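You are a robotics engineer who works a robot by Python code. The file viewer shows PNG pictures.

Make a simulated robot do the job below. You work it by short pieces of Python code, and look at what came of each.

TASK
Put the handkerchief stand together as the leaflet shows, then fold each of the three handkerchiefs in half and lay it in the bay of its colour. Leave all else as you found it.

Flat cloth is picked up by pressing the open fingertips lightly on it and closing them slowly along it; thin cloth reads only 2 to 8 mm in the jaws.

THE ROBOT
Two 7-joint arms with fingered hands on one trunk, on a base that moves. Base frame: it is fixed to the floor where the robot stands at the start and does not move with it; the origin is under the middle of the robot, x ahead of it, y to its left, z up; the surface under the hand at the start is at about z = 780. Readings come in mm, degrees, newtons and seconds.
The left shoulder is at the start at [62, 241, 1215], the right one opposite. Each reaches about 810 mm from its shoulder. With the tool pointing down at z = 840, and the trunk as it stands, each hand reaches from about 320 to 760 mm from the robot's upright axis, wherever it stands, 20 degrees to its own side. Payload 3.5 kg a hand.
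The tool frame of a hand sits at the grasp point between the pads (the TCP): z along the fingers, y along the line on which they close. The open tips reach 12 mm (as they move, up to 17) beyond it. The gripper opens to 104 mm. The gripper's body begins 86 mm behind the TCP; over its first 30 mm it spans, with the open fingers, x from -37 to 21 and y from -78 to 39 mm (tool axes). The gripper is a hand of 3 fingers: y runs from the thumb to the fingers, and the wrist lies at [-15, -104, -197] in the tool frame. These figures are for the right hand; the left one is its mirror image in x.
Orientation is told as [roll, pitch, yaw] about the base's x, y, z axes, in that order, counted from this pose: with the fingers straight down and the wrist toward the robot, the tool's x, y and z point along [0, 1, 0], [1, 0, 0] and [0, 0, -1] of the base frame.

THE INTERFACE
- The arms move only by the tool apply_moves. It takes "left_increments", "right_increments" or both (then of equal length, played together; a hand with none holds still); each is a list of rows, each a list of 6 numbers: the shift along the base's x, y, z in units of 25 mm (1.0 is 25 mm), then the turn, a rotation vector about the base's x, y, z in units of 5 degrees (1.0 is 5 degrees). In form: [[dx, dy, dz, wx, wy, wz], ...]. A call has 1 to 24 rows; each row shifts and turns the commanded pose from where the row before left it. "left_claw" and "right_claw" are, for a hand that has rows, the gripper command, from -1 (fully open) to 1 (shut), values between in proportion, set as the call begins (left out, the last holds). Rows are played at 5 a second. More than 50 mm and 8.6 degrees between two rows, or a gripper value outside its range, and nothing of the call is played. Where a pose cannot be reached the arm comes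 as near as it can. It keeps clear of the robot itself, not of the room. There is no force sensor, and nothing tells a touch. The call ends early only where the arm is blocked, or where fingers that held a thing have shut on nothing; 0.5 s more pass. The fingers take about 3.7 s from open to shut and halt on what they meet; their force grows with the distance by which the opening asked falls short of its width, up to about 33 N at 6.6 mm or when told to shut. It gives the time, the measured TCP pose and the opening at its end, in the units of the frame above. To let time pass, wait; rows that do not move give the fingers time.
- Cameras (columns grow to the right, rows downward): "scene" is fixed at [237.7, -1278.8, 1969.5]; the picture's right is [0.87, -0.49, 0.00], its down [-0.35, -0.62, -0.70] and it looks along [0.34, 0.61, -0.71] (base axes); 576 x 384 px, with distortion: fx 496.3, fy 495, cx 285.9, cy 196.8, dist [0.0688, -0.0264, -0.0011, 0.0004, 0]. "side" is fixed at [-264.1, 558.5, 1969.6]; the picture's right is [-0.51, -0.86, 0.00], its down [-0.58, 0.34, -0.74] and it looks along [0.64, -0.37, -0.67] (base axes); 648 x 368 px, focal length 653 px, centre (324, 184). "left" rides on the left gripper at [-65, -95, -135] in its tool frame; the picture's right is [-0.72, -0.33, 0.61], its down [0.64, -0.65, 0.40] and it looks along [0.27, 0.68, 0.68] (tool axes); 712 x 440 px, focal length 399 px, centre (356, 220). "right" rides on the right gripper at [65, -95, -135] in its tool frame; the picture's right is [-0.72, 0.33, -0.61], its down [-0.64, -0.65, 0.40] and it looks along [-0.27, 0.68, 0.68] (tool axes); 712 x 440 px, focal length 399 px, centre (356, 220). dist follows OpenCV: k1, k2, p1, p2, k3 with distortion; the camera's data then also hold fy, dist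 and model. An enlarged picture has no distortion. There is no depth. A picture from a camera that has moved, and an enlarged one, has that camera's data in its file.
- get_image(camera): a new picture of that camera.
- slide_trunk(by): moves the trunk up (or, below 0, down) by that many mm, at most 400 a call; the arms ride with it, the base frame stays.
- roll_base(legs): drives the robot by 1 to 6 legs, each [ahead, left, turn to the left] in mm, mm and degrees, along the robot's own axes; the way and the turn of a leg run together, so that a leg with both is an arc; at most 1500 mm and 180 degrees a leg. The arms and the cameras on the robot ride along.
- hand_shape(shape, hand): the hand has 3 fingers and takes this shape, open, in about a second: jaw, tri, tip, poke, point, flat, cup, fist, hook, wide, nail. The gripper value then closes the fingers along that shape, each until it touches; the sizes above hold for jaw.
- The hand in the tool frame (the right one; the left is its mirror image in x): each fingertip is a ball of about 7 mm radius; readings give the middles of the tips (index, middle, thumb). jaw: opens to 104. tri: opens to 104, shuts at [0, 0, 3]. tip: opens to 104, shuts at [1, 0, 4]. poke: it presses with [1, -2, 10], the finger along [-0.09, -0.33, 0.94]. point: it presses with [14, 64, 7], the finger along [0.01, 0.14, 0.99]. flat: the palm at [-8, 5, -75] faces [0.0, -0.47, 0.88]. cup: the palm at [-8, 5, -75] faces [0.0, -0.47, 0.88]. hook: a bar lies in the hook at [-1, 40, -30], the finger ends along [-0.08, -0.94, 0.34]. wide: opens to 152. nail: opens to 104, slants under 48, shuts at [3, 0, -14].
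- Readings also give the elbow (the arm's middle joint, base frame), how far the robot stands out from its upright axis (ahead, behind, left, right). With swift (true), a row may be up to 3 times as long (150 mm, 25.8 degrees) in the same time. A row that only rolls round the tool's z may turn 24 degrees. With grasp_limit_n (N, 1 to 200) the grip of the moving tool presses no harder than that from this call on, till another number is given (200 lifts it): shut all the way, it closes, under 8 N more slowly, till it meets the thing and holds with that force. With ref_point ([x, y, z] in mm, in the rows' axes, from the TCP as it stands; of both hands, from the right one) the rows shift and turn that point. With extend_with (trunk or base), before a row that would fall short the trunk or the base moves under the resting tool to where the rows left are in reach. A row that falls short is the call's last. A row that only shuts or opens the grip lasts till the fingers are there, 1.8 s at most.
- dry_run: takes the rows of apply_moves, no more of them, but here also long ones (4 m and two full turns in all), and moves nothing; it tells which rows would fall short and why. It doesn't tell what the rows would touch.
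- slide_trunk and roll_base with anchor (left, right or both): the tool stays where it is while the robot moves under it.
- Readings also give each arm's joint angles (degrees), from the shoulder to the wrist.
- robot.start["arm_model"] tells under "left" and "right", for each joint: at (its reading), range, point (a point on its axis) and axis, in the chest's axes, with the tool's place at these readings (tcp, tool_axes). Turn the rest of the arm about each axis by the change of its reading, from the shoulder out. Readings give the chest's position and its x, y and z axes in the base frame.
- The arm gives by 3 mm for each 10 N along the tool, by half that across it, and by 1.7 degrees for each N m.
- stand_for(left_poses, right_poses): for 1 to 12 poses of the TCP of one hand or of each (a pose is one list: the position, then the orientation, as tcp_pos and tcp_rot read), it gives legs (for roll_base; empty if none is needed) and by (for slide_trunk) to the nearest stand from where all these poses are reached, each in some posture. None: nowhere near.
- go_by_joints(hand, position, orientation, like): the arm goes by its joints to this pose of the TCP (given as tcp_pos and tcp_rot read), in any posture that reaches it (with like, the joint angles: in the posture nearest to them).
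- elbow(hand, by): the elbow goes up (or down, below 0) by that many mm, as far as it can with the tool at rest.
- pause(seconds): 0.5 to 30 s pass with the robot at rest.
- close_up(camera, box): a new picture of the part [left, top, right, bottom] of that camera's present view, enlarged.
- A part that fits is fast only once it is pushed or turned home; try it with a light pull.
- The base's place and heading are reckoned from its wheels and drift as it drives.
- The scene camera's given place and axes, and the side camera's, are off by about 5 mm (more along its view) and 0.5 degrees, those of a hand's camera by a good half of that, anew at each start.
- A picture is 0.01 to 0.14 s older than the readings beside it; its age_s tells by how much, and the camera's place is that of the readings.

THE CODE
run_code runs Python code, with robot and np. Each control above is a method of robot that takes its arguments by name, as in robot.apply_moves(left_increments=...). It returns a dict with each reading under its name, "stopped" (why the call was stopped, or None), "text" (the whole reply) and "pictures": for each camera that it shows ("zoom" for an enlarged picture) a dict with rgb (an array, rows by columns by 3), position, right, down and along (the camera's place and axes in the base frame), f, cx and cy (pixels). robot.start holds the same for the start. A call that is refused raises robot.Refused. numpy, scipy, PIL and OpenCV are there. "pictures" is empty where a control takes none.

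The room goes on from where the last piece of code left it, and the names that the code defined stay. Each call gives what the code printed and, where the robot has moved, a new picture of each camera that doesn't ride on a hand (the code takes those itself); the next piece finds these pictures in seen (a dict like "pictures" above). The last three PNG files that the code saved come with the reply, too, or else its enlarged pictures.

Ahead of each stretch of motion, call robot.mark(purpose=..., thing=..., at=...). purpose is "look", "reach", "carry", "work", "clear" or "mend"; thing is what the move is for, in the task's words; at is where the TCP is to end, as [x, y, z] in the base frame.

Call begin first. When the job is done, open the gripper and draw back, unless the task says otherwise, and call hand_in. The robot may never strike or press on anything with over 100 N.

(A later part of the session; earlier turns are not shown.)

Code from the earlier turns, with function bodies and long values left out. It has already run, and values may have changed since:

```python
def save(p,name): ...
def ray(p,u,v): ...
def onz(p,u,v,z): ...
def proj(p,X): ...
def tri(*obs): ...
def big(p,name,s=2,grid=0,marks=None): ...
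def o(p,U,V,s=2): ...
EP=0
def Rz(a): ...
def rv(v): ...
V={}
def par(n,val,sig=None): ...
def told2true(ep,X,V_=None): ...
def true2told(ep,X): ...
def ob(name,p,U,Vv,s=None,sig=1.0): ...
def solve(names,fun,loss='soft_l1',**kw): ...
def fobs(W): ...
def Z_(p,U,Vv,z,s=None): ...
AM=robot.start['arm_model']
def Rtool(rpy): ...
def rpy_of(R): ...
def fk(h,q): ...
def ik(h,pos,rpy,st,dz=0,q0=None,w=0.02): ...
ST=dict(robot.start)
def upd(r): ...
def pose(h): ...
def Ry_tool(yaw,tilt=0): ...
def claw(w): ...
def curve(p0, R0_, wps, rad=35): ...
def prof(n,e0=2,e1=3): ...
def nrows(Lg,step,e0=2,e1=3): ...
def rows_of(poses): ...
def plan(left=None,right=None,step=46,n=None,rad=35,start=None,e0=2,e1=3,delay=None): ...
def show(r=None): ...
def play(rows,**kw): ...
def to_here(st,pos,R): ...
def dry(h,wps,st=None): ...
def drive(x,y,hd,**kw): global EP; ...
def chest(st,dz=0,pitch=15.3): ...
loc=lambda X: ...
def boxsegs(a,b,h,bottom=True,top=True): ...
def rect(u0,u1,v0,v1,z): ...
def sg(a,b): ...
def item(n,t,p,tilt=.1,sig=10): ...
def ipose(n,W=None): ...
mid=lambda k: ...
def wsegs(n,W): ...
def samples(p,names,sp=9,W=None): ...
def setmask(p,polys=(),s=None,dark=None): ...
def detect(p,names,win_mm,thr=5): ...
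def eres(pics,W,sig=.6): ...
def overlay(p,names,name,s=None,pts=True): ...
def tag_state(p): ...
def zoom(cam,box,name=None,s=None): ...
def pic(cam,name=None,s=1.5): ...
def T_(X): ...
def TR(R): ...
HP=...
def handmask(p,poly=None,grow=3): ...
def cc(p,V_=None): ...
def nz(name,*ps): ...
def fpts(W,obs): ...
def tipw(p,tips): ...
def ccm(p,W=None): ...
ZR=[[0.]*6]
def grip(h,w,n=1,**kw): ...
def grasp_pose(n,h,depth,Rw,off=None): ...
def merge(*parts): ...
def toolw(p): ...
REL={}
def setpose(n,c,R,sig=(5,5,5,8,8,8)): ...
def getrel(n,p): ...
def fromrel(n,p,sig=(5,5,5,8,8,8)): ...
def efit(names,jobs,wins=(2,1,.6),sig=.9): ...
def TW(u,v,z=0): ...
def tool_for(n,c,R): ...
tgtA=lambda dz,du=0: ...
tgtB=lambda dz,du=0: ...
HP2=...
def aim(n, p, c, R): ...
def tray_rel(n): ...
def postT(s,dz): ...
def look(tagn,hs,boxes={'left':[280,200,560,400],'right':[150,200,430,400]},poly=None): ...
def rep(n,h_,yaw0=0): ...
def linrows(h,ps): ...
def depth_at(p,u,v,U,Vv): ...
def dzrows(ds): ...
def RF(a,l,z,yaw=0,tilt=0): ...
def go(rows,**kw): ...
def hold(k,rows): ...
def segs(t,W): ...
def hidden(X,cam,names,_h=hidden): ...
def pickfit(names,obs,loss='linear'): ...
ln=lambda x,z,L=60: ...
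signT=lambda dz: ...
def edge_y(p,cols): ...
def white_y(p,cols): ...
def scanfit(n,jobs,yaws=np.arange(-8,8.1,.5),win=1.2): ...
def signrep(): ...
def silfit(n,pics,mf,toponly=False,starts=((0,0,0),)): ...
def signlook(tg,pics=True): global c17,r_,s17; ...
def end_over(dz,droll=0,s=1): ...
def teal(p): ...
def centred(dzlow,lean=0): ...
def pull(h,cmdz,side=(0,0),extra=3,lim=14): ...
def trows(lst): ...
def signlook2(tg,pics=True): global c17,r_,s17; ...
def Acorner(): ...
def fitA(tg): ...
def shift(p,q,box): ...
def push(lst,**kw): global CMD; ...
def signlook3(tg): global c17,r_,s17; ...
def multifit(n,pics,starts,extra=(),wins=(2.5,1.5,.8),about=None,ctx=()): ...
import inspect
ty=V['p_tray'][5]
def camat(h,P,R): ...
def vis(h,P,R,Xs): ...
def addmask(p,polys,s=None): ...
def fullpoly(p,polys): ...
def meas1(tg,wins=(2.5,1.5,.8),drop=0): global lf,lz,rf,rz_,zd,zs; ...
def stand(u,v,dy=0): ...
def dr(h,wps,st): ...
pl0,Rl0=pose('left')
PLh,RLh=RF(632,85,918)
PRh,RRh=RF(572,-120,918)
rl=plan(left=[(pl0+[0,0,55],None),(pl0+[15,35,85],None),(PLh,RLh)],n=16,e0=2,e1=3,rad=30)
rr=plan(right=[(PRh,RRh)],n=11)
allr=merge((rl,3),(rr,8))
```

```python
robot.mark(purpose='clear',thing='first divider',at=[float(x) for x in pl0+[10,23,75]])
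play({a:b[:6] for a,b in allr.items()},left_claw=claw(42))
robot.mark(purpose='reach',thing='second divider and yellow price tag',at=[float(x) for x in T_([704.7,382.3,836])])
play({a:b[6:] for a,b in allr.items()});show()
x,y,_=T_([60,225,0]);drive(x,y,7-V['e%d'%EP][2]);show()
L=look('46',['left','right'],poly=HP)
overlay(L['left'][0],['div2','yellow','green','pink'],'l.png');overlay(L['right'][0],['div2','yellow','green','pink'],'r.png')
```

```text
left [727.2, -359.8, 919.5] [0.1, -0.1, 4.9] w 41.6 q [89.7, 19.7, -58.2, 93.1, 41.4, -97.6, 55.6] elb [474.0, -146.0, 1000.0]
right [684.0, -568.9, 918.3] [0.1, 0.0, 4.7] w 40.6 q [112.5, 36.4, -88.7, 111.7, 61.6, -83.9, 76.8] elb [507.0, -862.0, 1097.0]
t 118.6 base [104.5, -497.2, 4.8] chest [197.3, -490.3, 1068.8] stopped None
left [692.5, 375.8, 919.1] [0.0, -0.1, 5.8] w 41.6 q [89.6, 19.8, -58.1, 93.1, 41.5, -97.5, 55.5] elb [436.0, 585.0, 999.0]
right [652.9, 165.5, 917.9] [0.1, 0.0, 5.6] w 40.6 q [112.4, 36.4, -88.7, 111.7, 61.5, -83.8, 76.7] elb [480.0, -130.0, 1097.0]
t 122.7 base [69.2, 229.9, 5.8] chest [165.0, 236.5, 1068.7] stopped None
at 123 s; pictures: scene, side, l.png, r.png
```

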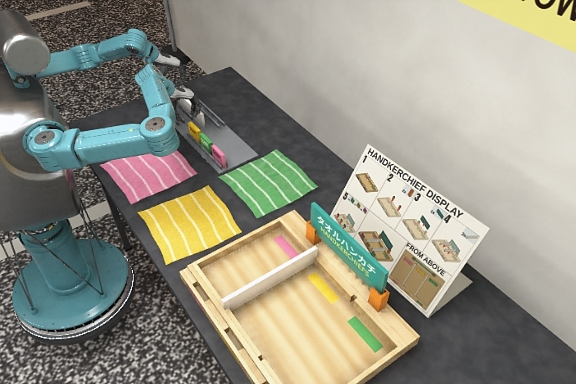

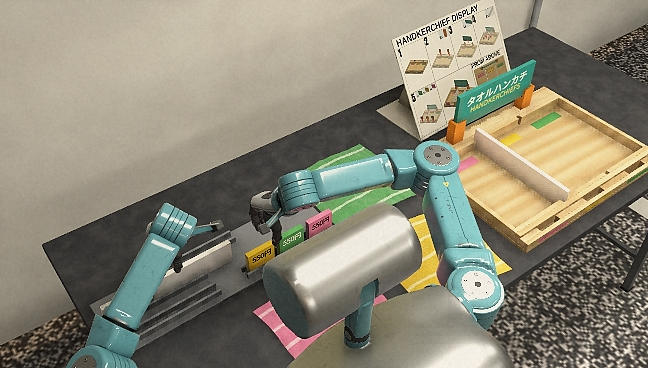

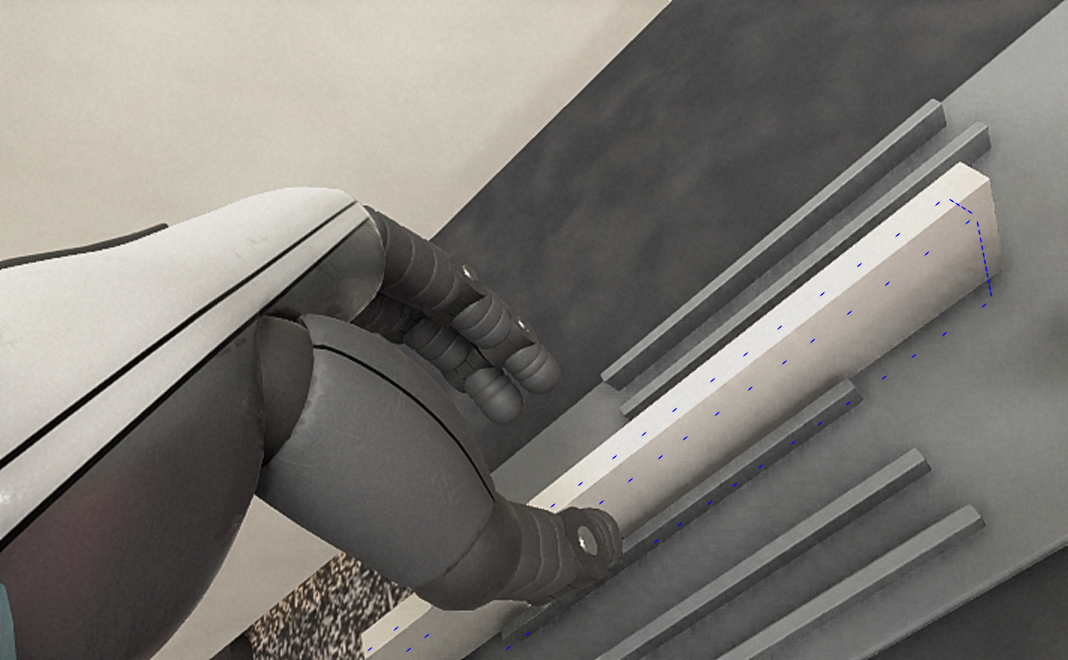

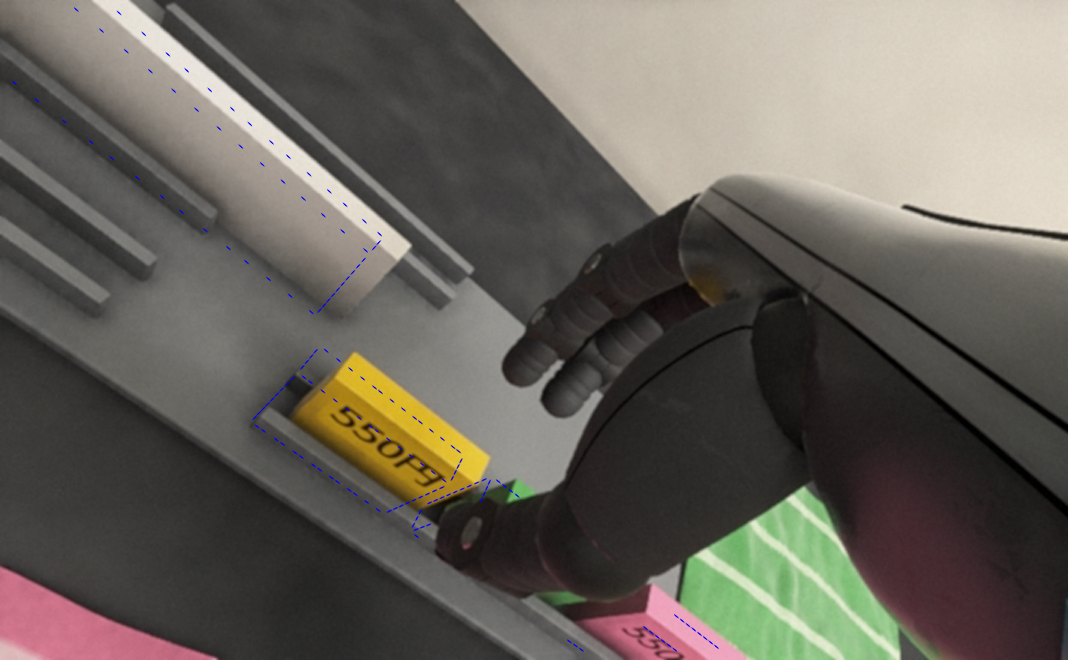

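```python
lf,lz=L['left'];rf,rz_=L['right'];en='e%d'%EP
pickfit([en],[(lf,'div2',[6,-155.8,0],961,162),(lf,'div2',[-6,-155.8,0],989,179),(rf,'div2',[6,-155.8,0],411,246),(rf,'yellow',[7,35,0],355,352),(rf,'yellow',[7,-35,0],490,459)])
print(V[en])
for p in(lf,rf,lz,rz_):handmask(p,HP,grow=3)
addmask(rf,[[(430,500),(560,480),(680,500),(660,600),(520,600),(430,560)]]);addmask(rz_,fullpoly(rz_,[[(430,500),(560,480),(680,500),(660,600),(520,600),(430,560)]]))
efit([en,'n_l46','n_r46'],[(lf,['div2']),(rf,['div2','yellow','pink']),(rz_,['div2','yellow'])],wins=(2,1,.6))
overlay(lf,['div2','yellow','green','pink'],'l.png');overlay(rf,['div2','yellow','green','pink'],'r.png')
```

```text
pick res [-0.6  0.2  1.   0.3  0.9  0.1 -0.6 -0.4  0.3 -0.5]
[ -9.55 -13.55   1.14]
n [50, 92, 63] med [0.18, 0.19, 0.14]
e5 [-9.85 -9.43  0.81] [0.4  1.32 0.11]
n_l46 [-0.09  0.03 -0.07 -0.07  0.18  0.09] [0.4  0.36 0.38 0.1  0.19 0.11]
n_r46 [ 0.09 -0.02  0.22 -0.28 -0.01 -0.13] [0.4  0.36 0.23 0.11 0.08 0.12]
at 123 s; pictures: l.png, r.png
```

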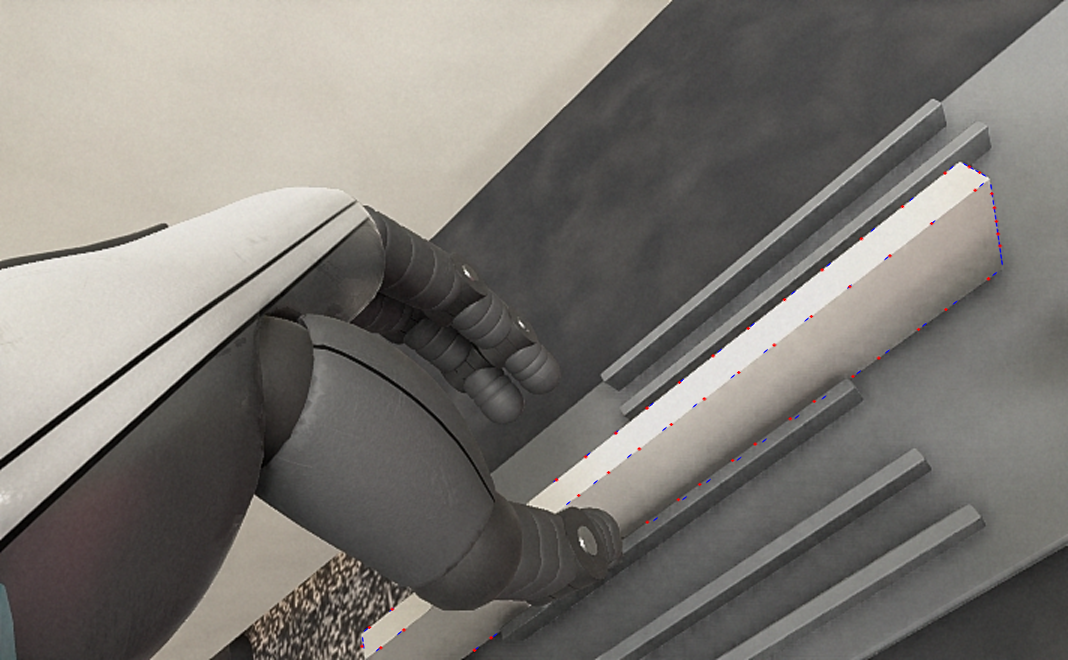

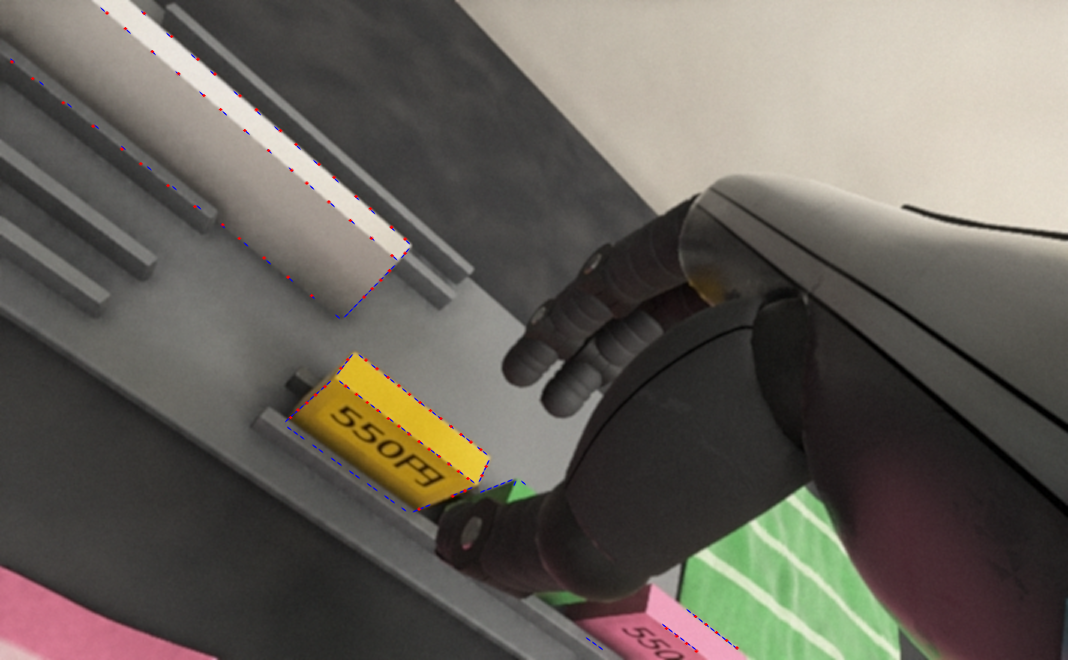

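```python
GL,GRL=grasp_pose('div2','left',21,Ry_tool(7.2),off=np.array([1.2,-2.8,3.6]))
GR,GRR=grasp_pose('yellow','right',13.5,Ry_tool(7.0),off=np.array([-1.2,-2.2,3.6]))
print(GL,GR)
robot.mark(purpose='reach',thing='second divider and yellow price tag',at=[float(x) for x in GL])
rows=plan(left=[(GL+[0,0,42],GRL),(GL,GRL)],right=[(GR+[0,0,36],GRR),(GR,GRR)],n=7,rad=18,e0=2,e1=3)
if go(rows):
    play({'left_increments':ZR,'right_increments':ZR},left_claw=1,right_claw=1,grasp_limit_n=13);show()
    L=look('47',['left','right'])
    lf,lz=L['left'];rf,rz_=L['right']
    overlay(lf,['div2'],'l.png');overlay(rf,['div2','yellow','green'],'r.png')
```

```text
[719.75 381.84 836.71] [680.75 179.6  841.34]
left [719.1, 382.2, 836.8] [-0.1, 0.0, 6.3] w 41.6 q [82.2, 19.1, -61.3, 85.9, 35.0, -86.3, 54.1] elb [426.0, 581.0, 961.0]
right [680.6, 180.2, 841.6] [0.0, 0.0, 6.1] w 40.6 q [104.4, 32.6, -93.6, 104.3, 52.3, -75.8, 77.3] elb [490.0, -111.0, 1058.0]
t 124.5 base [69.2, 230.3, 5.9] chest [164.8, 237.1, 1068.8] stopped None
left [719.3, 383.2, 837.4] [-0.1, -0.1, 6.4] w 1.8 q [82.2, 19.2, -61.3, 86.0, 34.9, -86.3, 54.2] elb [426.0, 581.0, 961.0]
right [680.4, 180.5, 841.7] [0.0, 0.0, 6.1] w 8.4 q [104.4, 32.6, -93.6, 104.3, 52.3, -75.9, 77.2] elb [490.0, -111.0, 1058.0]
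t 126.9 base [69.2, 230.3, 5.9] chest [164.7, 237.3, 1068.8] stopped None
at 127 s; pictures: scene, side, l.png, r.png
```

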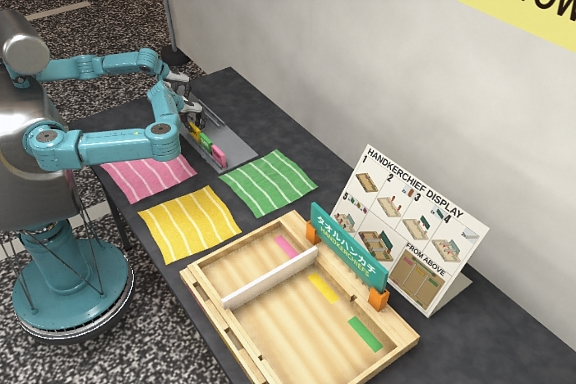

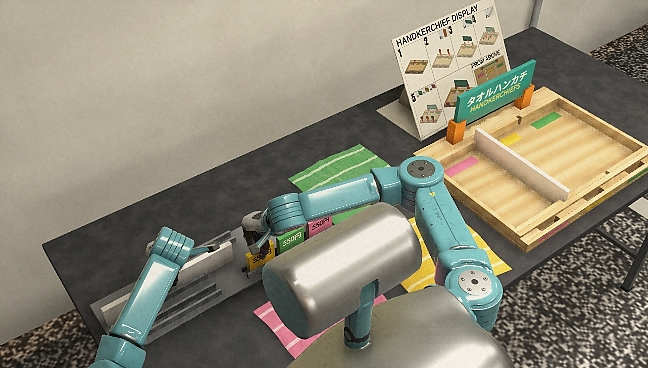

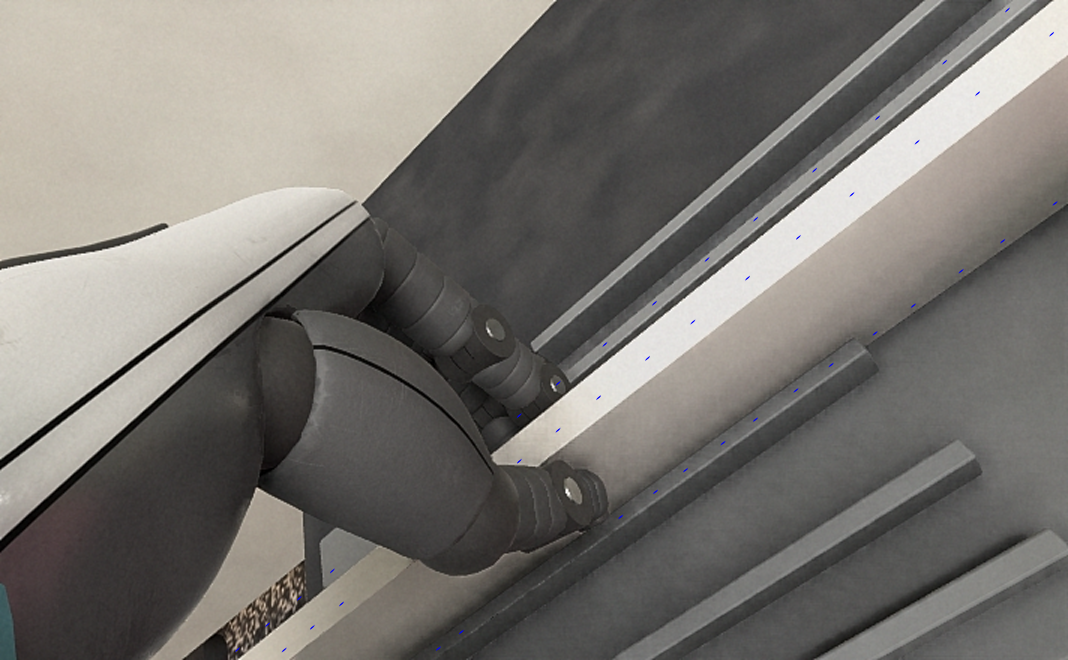

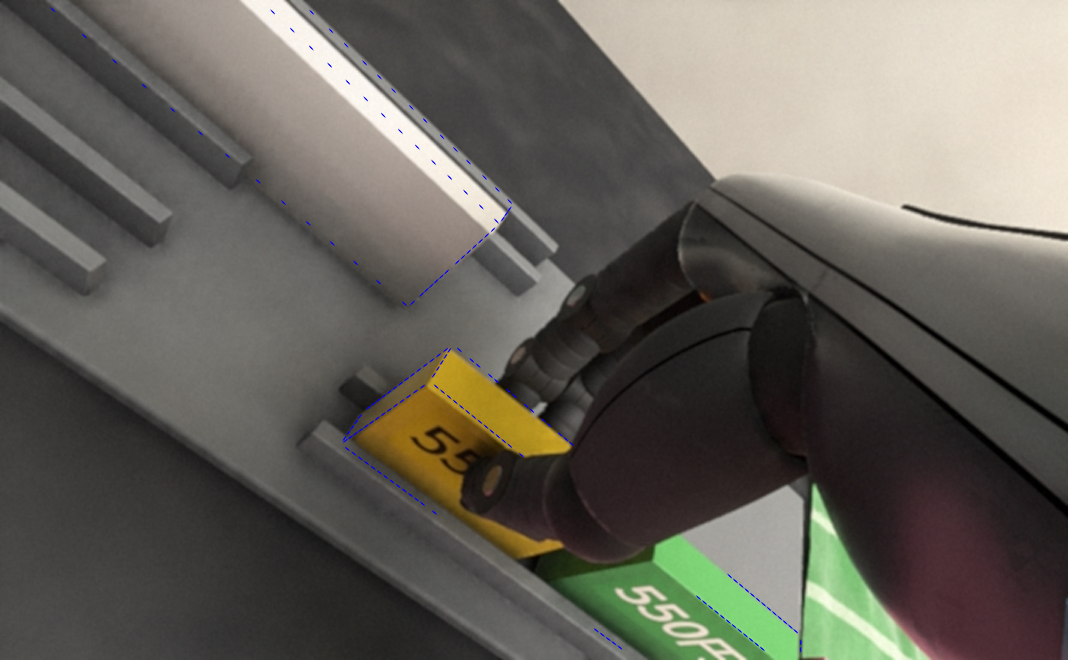

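```python
t,R=pose('left');print((np.array(ST['left_fingertips'])-t)@R)
t,R=pose('right');print((np.array(ST['right_fingertips'])-t)@R)
z1=zoom('left',[270,170,470,400],'l.png',1.5)
D2=V['p_div2'].copy()
c0,R0_=ipose('div2')
setpose('div2',c0+[-6,0,0],R0_@rv([0,-5,0]),(5,.5,1,8,8,8))
multifit('div2',[lf,rf],[(0,0,0),(0,2,0),(0,-2,0),(0,0,1.5),(0,0,-1.5)],wins=(4,2.5,1.5,.8))
print(V['p_div2'],D2,getrel('div2',lf))
overlay(lf,['div2'],'l2.png');overlay(rf,['div2'],'r.png')
```

```text
[[-294.57 -768.73  832.07]
 [-294.85 -747.33  833.01]
 [-316.45 -762.03  833.12]]
[[ -98.68 -688.69  837.9 ]
 [ -96.52 -706.05  838.1 ]
 [-120.49 -697.25  838.1 ]]
score 69
[699.6  381.58 854.69   0.55  -3.72   6.95] [704.69 382.3  854.1    0.22  -0.25   7.22] (array([ -0.39,  -7.7 , -17.3 ]), array([[-0.  ,  1.  , -0.01],
       [ 1.  ,  0.  , -0.06],
       [-0.06, -0.01, -1.  ]]))
at 127 s; pictures: l.png, l2.png, r.png
```

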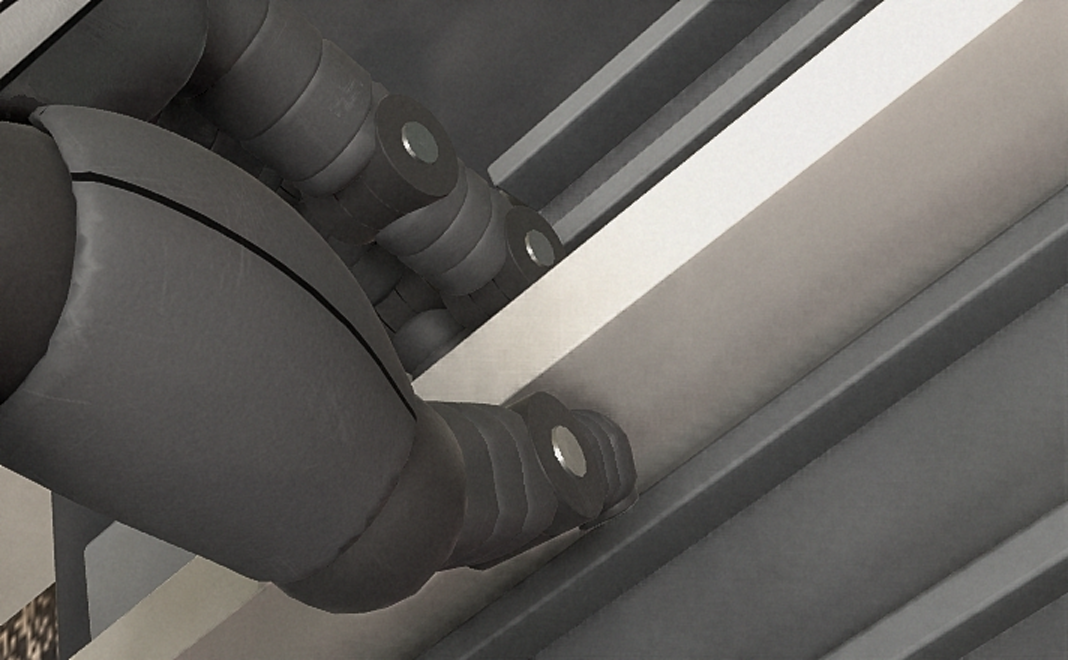

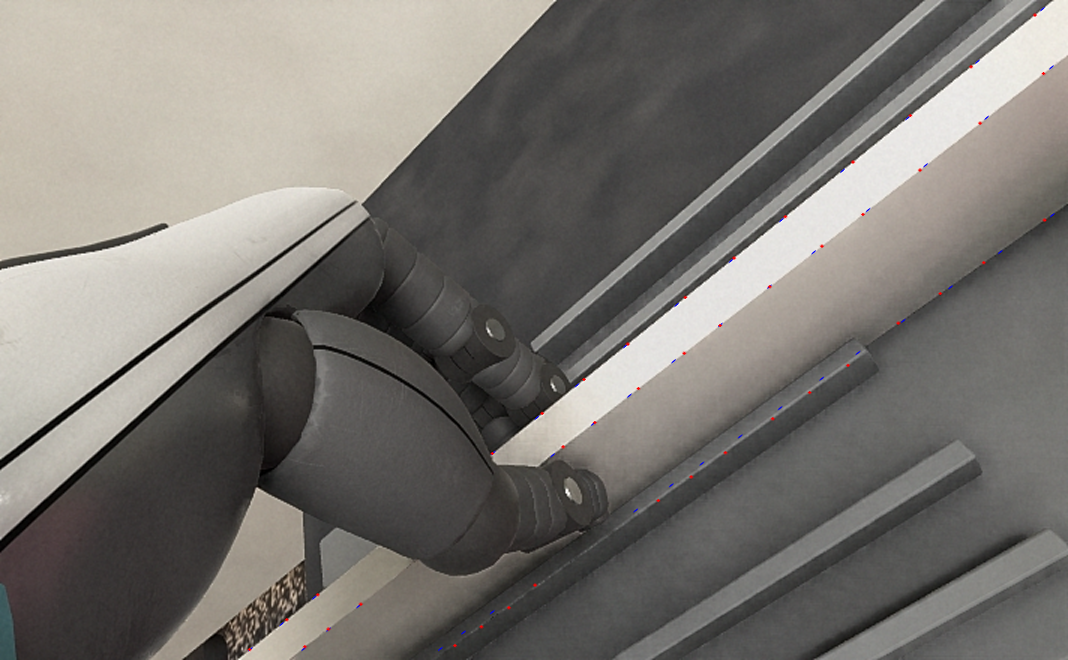

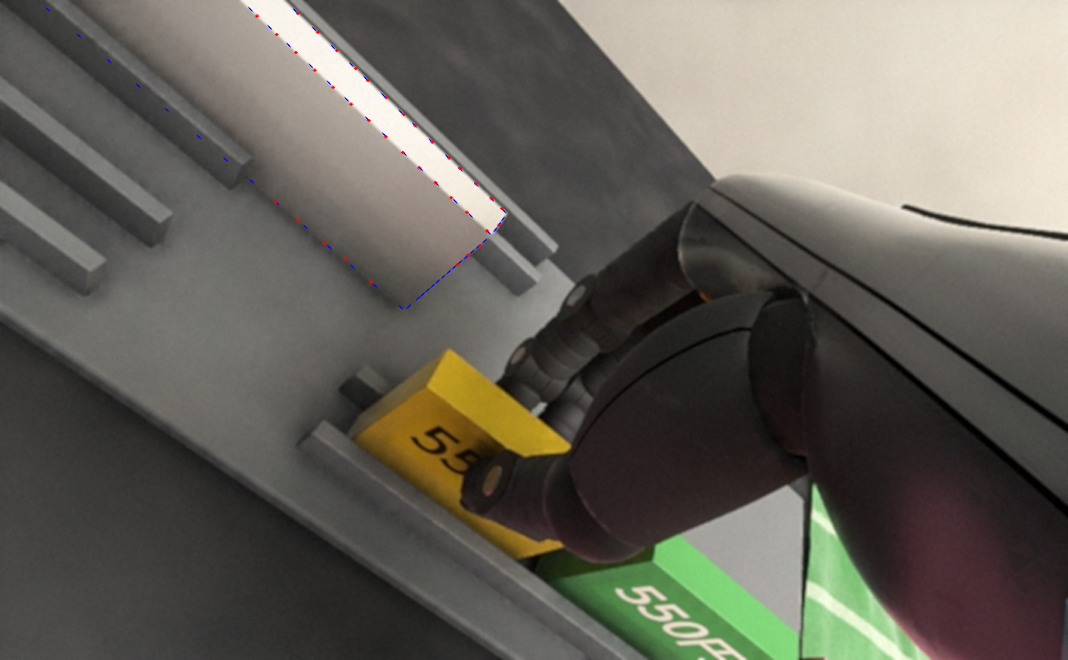

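```python
print(ST['left_fingertips'],ST['right_fingertips']);print(ST['text'])
z1=zoom('side',[150,215,270,300],'d.png',2)
z2=zoom('scene',[150,60,240,160],'s.png',2)
```

```text
[[-10.2, 3.5, 4.5], [11.1, 5.6, 3.6], [-1.1, -17.5, 3.5]] [[6.1, 9.2, 3.8], [-11.4, 9.5, 3.6], [-0.1, -13.4, 3.6]]
time_s: 0.0
left_tcp_pos: [394.0, 268.5, 959.0]
left_tcp_rot: [0.0, 0.0, 0.0]
left_width: 103.6
left_shape: jaw
left_fingertips: [[-5.8, 58.2, 2.9], [10.3, 58.8, 4.8], [-0.2, -59.2, 2.8]]
left_joint angles: [13.7, 27.2, -0.2, 143.2, 24.5, -108.3, 22.8]
left_elbow: [123.0, 378.0, 952.0]
right_tcp_pos: [448.8, -147.8, 1064.6]
right_tcp_rot: [0.0, 0.0, 0.0]
right_width: 103.6
right_shape: jaw
right_fingertips: [[5.6, 57.8, 3.0], [-10.6, 59.9, 3.6], [-0.5, -58.4, 2.0]]
right_joint angles: [91.4, 44.4, -73.7, 130.4, 58.0, -97.2, 79.6]
right_elbow: [297.0, -432.0, 1201.0]
trunk travel left (down, up): [-312.0, 442.0]
robot x, y, heading: [5.3, -1.3, -0.2]
stands out: [520.0, 240.0, 450.0, 500.0]
chest position: [42.5, -0.0, 1217.7]
chest axes: [[0.993, 0.0, -0.1181], [0.0, 1.0, 0.0], [0.1181, 0.0, 0.993]]
at 127 s; pictures: d.png, s.png
```

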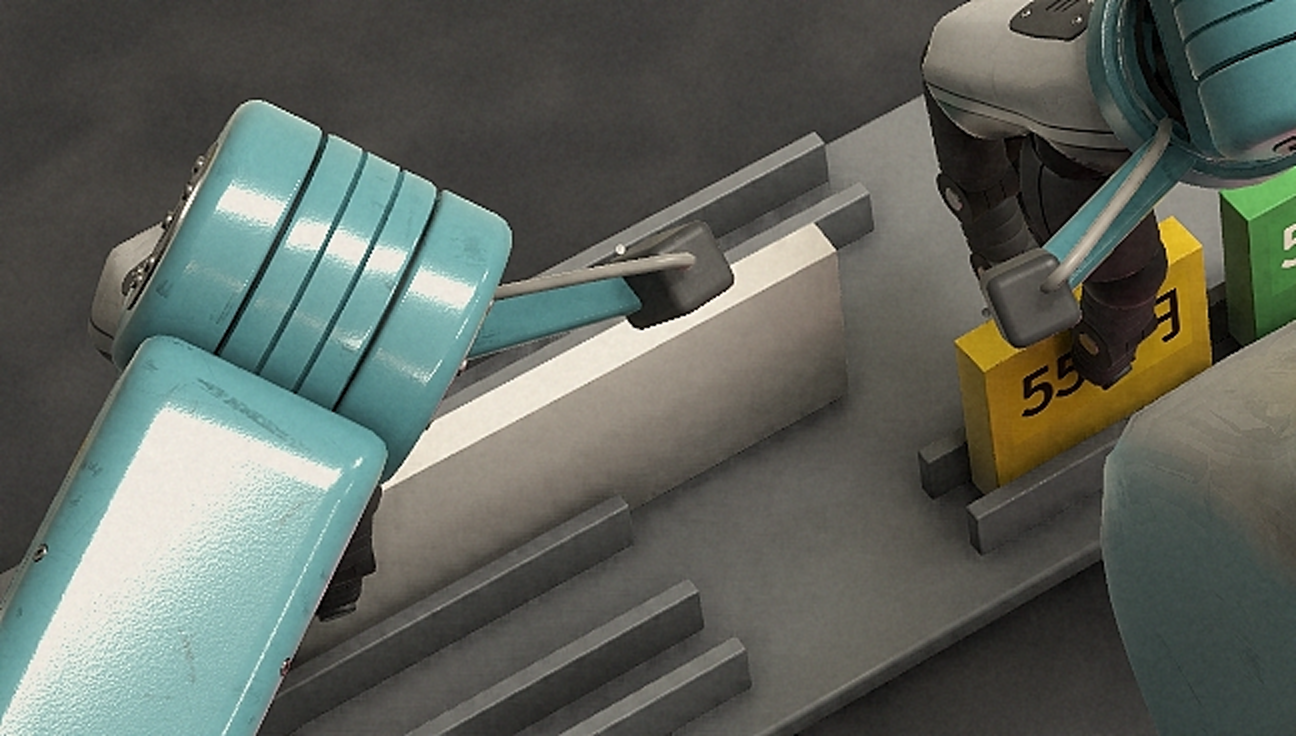

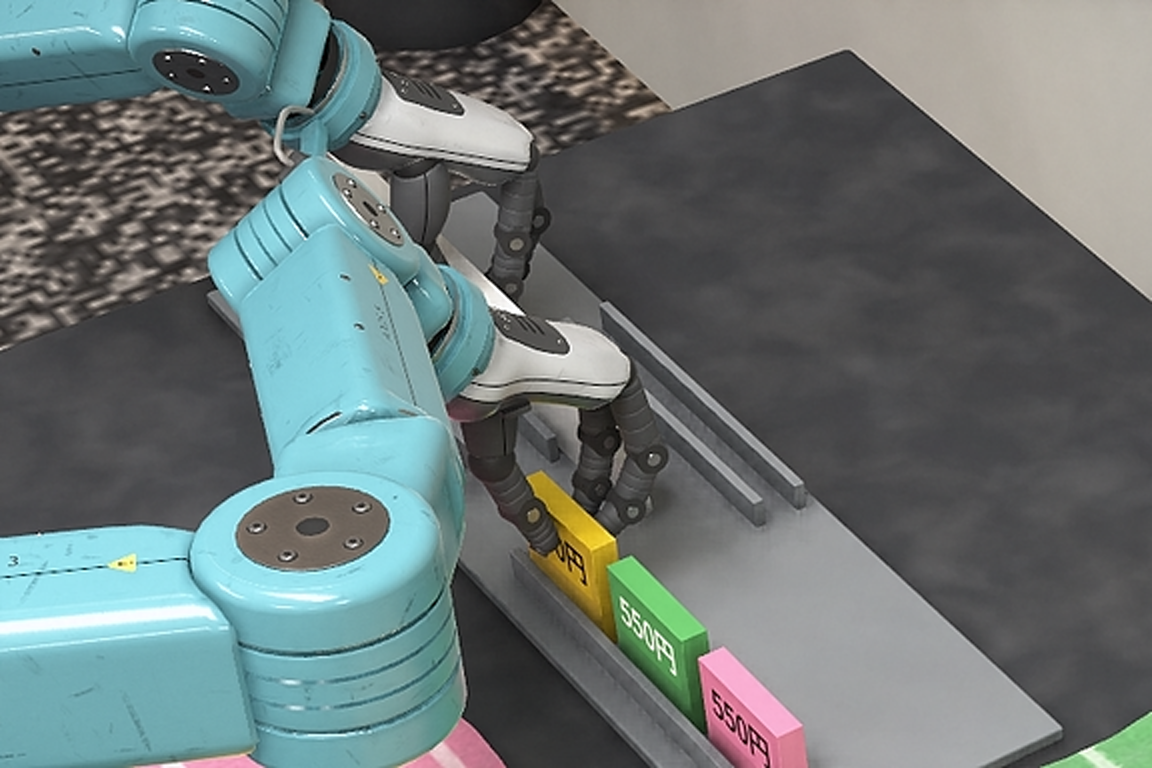

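```python
efit(['p_yellow'],[(rf,['yellow']),(rz_,['yellow'])],wins=(2,1,.6));getrel('yellow',rf);print(REL['yellow'])
pl0,Rl0=pose('left');pr0,Rr0=pose('right')
PLh,RLh=RF(530,-30,942,-90,0);PRh,RRh=RF(545,-275,955,52)
rl=plan(left=[(pl0+[2.5,0,40],None),(pl0+[0,0,75],None),(PLh,RLh)],n=22,e0=3,e1=4,rad=25)
rr=plan(right=[(pr0+[0,0,100],None),(PRh,RRh)],n=14,rad=22)
allr=merge((rl,0),(rr,0))
print(robot.dry_run(**allr)['text'])
a=np.cumsum(np.array(allr['left_increments'])*[25,25,25,5,5,5],0);b=np.cumsum(np.array(allr['right_increments'])*[25,25,25,5,5,5],0)
print(np.c_[a[:,[0,1,2,5]],b[:,[0,1,2,5]]].round(0))
```

```text
n [46, 77] med [0.2, 0.25]
p_yellow [668.38 177.55 851.74  -0.     0.72   8.65] [0.38 0.07 0.49 0.09 0.15 0.17]
(array([ -1.78,  -3.04, -10.04]), array([[ 0.03,  1.  ,  0.  ],
       [ 1.  , -0.03,  0.01],
       [ 0.01,  0.  , -1.  ]]))
every row is in reach
left fingertips at the last pose, as now bent (base frame): [[591.0, 248.0, 936.0], [612.0, 248.0, 938.0], [597.0, 270.0, 938.0]]
right fingertips at the last pose, as now bent (base frame): [[639.0, 23.0, 951.0], [654.0, 15.0, 952.0], [632.0, 0.0, 952.0]]
[[   0.    0.    8.    0.    0.    0.   11.    0.]
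 [   1.    0.   24.    0.    0.    0.   34.    0.]
 [   2.    0.   47.    0.    0.    0.   68.    0.]
 [  -1.   -2.   73.   -1.   -1.   -4.   96.    1.]
 [  -8.   -9.   77.   -6.   -5.  -21.  102.    6.]
 [ -16.  -17.   79.  -12.  -10.  -40.  103.   12.]
 [ -23.  -25.   81.  -17.  -15.  -60.  105.   18.]
 [ -31.  -33.   83.  -23.  -19.  -79.  106.   25.]
 [ -38.  -41.   84.  -29.  -24.  -99.  108.   31.]
 [ -45.  -49.   86.  -34.  -29. -119.  109.   37.]
 [ -53.  -57.   88.  -40.  -34. -138.  111.   43.]
 [ -60.  -65.   90.  -46.  -37. -153.  112.   47.]
 [ -68.  -73.   92.  -51.  -40. -163.  113.   50.]
 [ -75.  -80.   94.  -57.  -41. -168.  113.   52.]
 [ -83.  -88.   95.  -62.  -41. -168.  113.   52.]
 [ -90.  -96.   97.  -68.  -41. -168.  113.   52.]
 [ -98. -104.   99.  -74.  -41. -168.  113.   52.]
 [-105. -112.  101.  -79.  -41. -168.  113.   52.]
 [-111. -119.  102.  -84.  -41. -168.  113.   52.]
 [-115. -123.  103.  -87.  -41. -168.  113.   52.]
 [-118. -127.  104.  -89.  -41. -168.  113.   52.]
 [-120. -128.  105.  -90.  -41. -168.  113.   52.]]
at 127 s; pictures: scene, side
```

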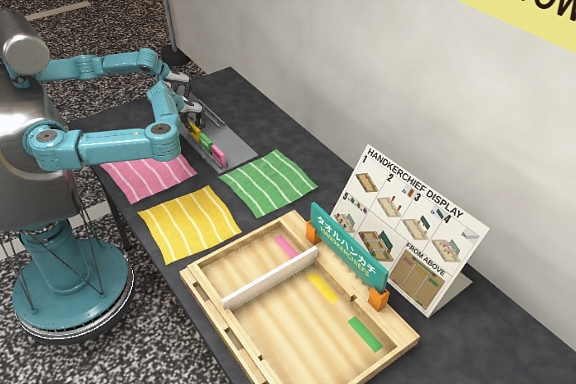

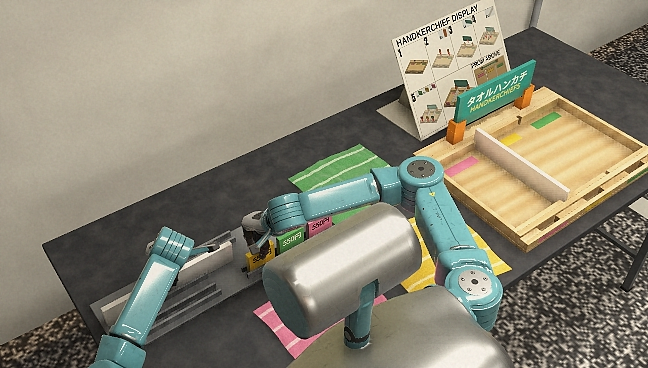

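```python
robot.mark(purpose='carry',thing='second divider and yellow price tag',at=[float(x) for x in T_(TW(-185.4,-87.9,17))])
play(allr,grasp_limit_n=13);show();print(ST['left_fingertips'],ST['right_fingertips'])
L=look('48',['left','right']);lf,lz=L['left'];rf,rz_=L['right']
fromrel('div2',lf);fromrel('yellow',rf)
overlay(lf,['div2'],'l.png');overlay(rf,['div2','yellow'],'r.png')
```

```text
left [599.8, 253.4, 941.1] [0.2, -0.1, -84.2] w 2.4 q [90.3, 12.1, -52.8, 85.5, 85.6, -87.4, -23.1] elb [448.0, 548.0, 1002.0]
right [639.5, 13.0, 955.1] [0.1, -0.1, 58.0] w 5.9 q [108.8, 65.8, -77.7, 102.7, 104.4, -68.9, -15.1] elb [382.0, -248.0, 1079.0]
t 131.7 base [69.2, 230.3, 5.9] chest [165.1, 237.1, 1068.5] stopped None
[[-6.8, 5.9, 5.0], [9.9, 7.3, 3.3], [-0.2, -16.1, 3.3]] [[5.9, 8.2, 3.6], [-10.3, 10.5, 3.7], [-1.0, -15.7, 3.1]]
at 132 s; pictures: scene, side, l.png, r.png
```

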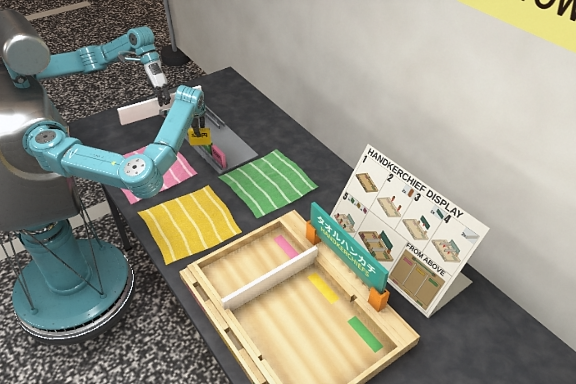

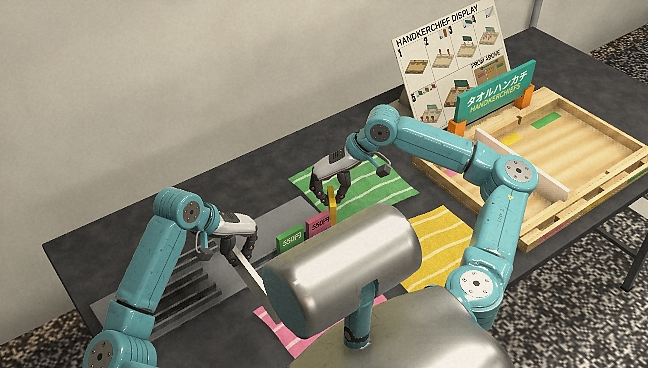

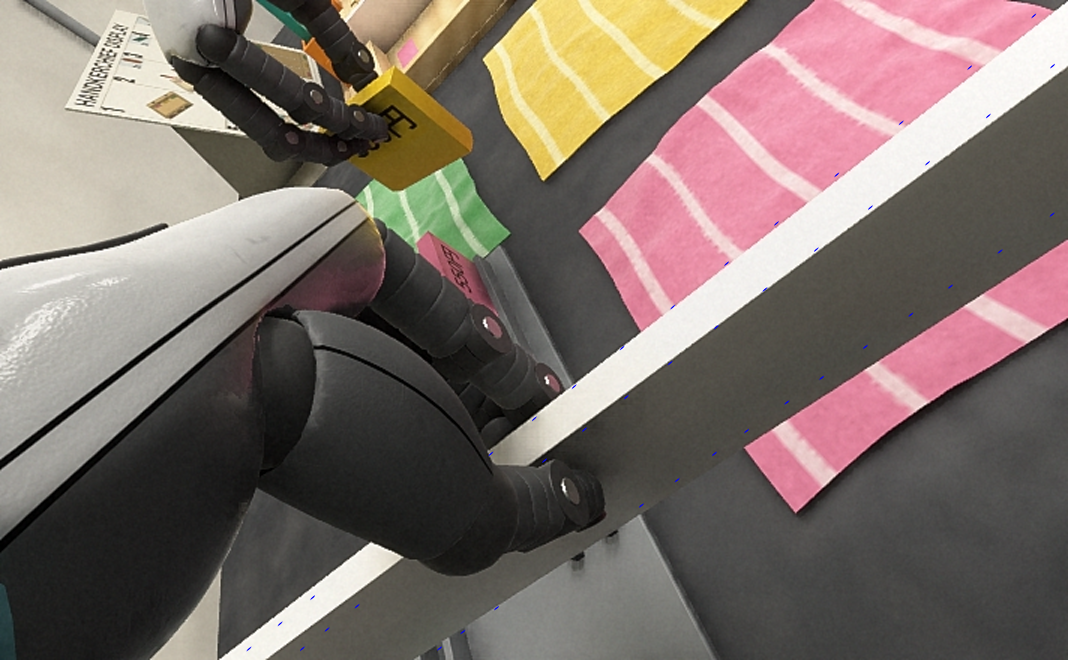

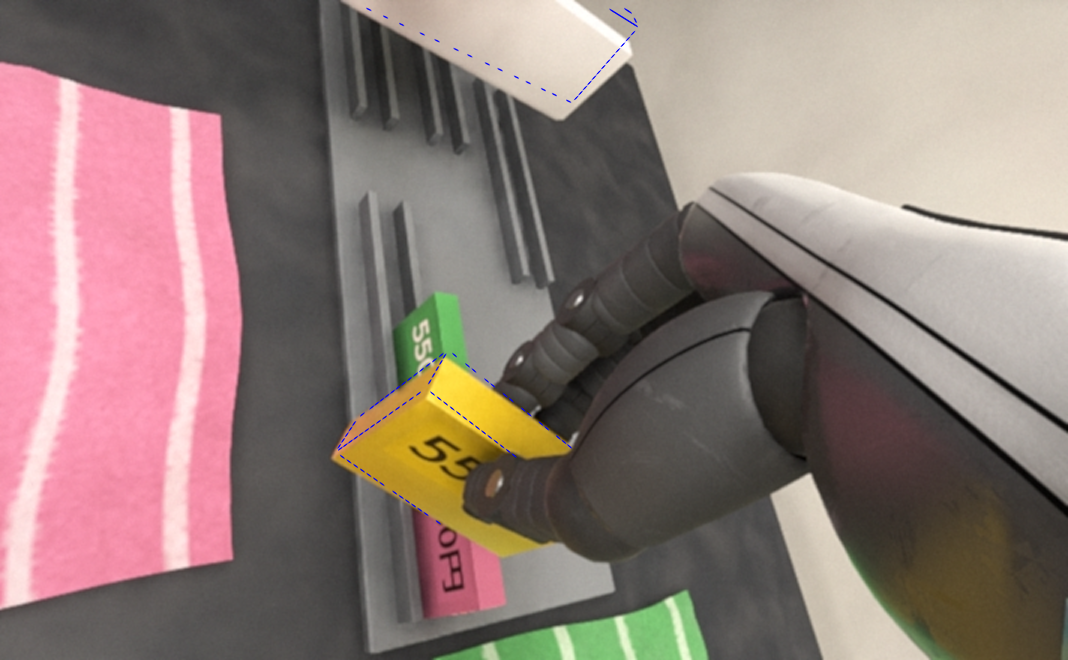

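```python
st=stand(-790,-15);x,y,_=T_([st[0],st[1],0]);drive(x,y,ty-V['e%d'%EP][2]);show()
L=look('49',['left','right'],boxes={'left':[430,60,712,260],'right':[0,0,440,272]});lf,lz=L['left'];rf,rz_=L['right']
fromrel('div2',lf);fromrel('yellow',rf)
overlay(lf,['div2','tray','div1'],'l.png');overlay(rf,['div2','yellow','tray','div1'],'r.png')
```

```text
left [545.0, -651.1, 940.7] [0.2, -0.1, -84.1] w 2.4 q [90.2, 12.1, -52.8, 85.4, 85.6, -87.4, -23.1] elb [393.0, -357.0, 1002.0]
right [584.5, -891.8, 955.1] [0.1, -0.1, 58.0] w 7.3 q [108.8, 65.9, -77.7, 102.7, 104.4, -68.9, -15.1] elb [327.0, -1153.0, 1079.0]
t 136.6 base [14.3, -677.8, 5.7] chest [109.9, -667.8, 1068.4] stopped None
at 137 s; pictures: scene, side, l.png, r.png
```

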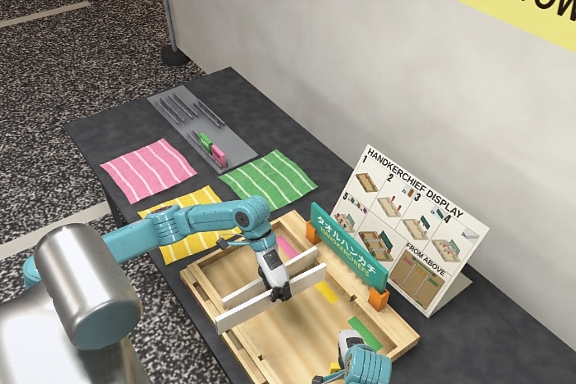

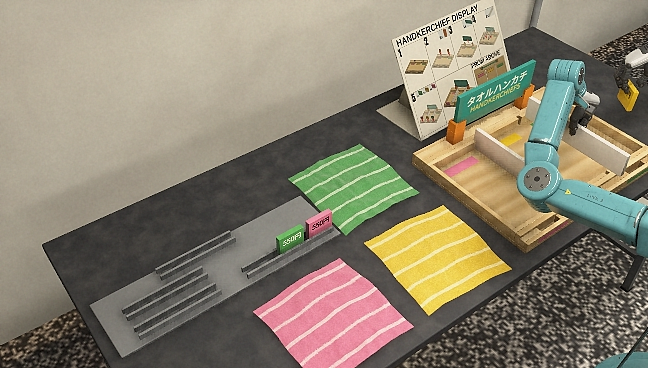

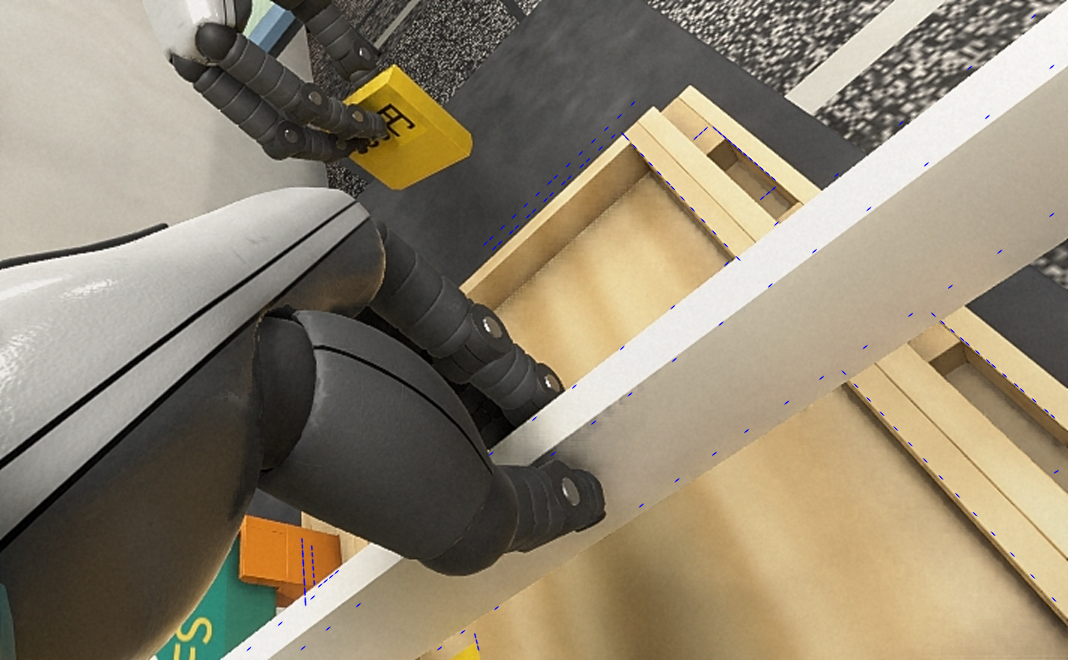

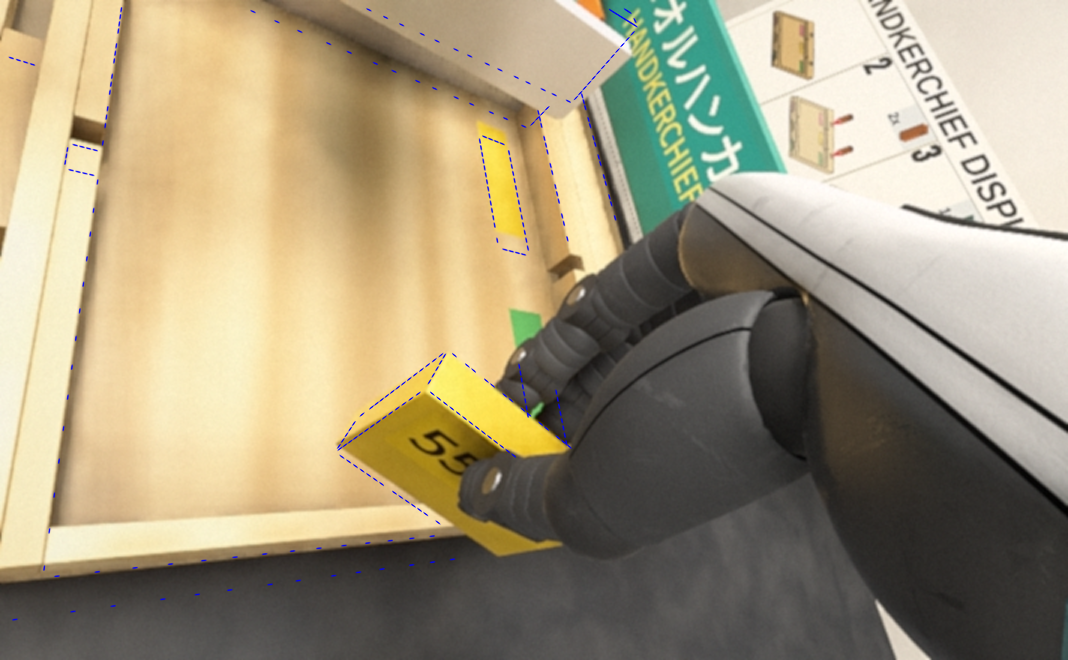

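```python
en='e%d'%EP
pickfit([en],[(rf,'tray',[-330.3,-259.6,0],50,527),(rf,'tray',[-330.3,-81,0],104,124),(rf,'tray',[-330.3,-94.7,0],101,148),(rf,'tray',[-85.4,54.9,-29.3],477,122),(rf,'tray',[-55.5,-54.9,-29.3],524,235)])
print(V[en])
tagpoly=[[(325,455),(445,345),(580,440),(570,560),(495,565)]]
for p in(rf,rz_):
    handmask(p,HP2,grow=2);addmask(p,fullpoly(p,tagpoly+[[(495,380),(520,340),(690,195),(700,420),(560,440)]]))
lt=[[(130,0),(380,0),(480,130),(470,170),(400,200),(260,170),(150,60)]]
for p in(lf,lz):addmask(p,fullpoly(p,lt))
fromrel('div2',lf)
zs=zoom('scene',[205,245,365,352]);zd=zoom('side',[500,80,648,200])
multifit('div2',[lf],[(0,0,0),(0,2,0),(0,-2,0),(0,0,-2),(0,0,-4),(0,2,-3)],wins=(4,2.5,1.5,.8))
rep('div2',65.8,-90)
overlay(zs,['div2','tray','div1'],'s.png');overlay(lf,['div2','tray','div1'],'l.png');overlay(rf,['div2','tray','div1'],'r.png')
```

```text
pick res [-0.1  0.4  0.3 -0.2  0.2 -0.4 -1.1 -2.1  1.   1.9]
[  5.03 -25.07   0.68]
score 41
div2 top [-250.57  -19.68  135.8 ] bottom [-253.16  -19.3    70.06] rot [ 0.26  2.26 -3.09]
at 137 s; pictures: s.png, l.png, r.png
```

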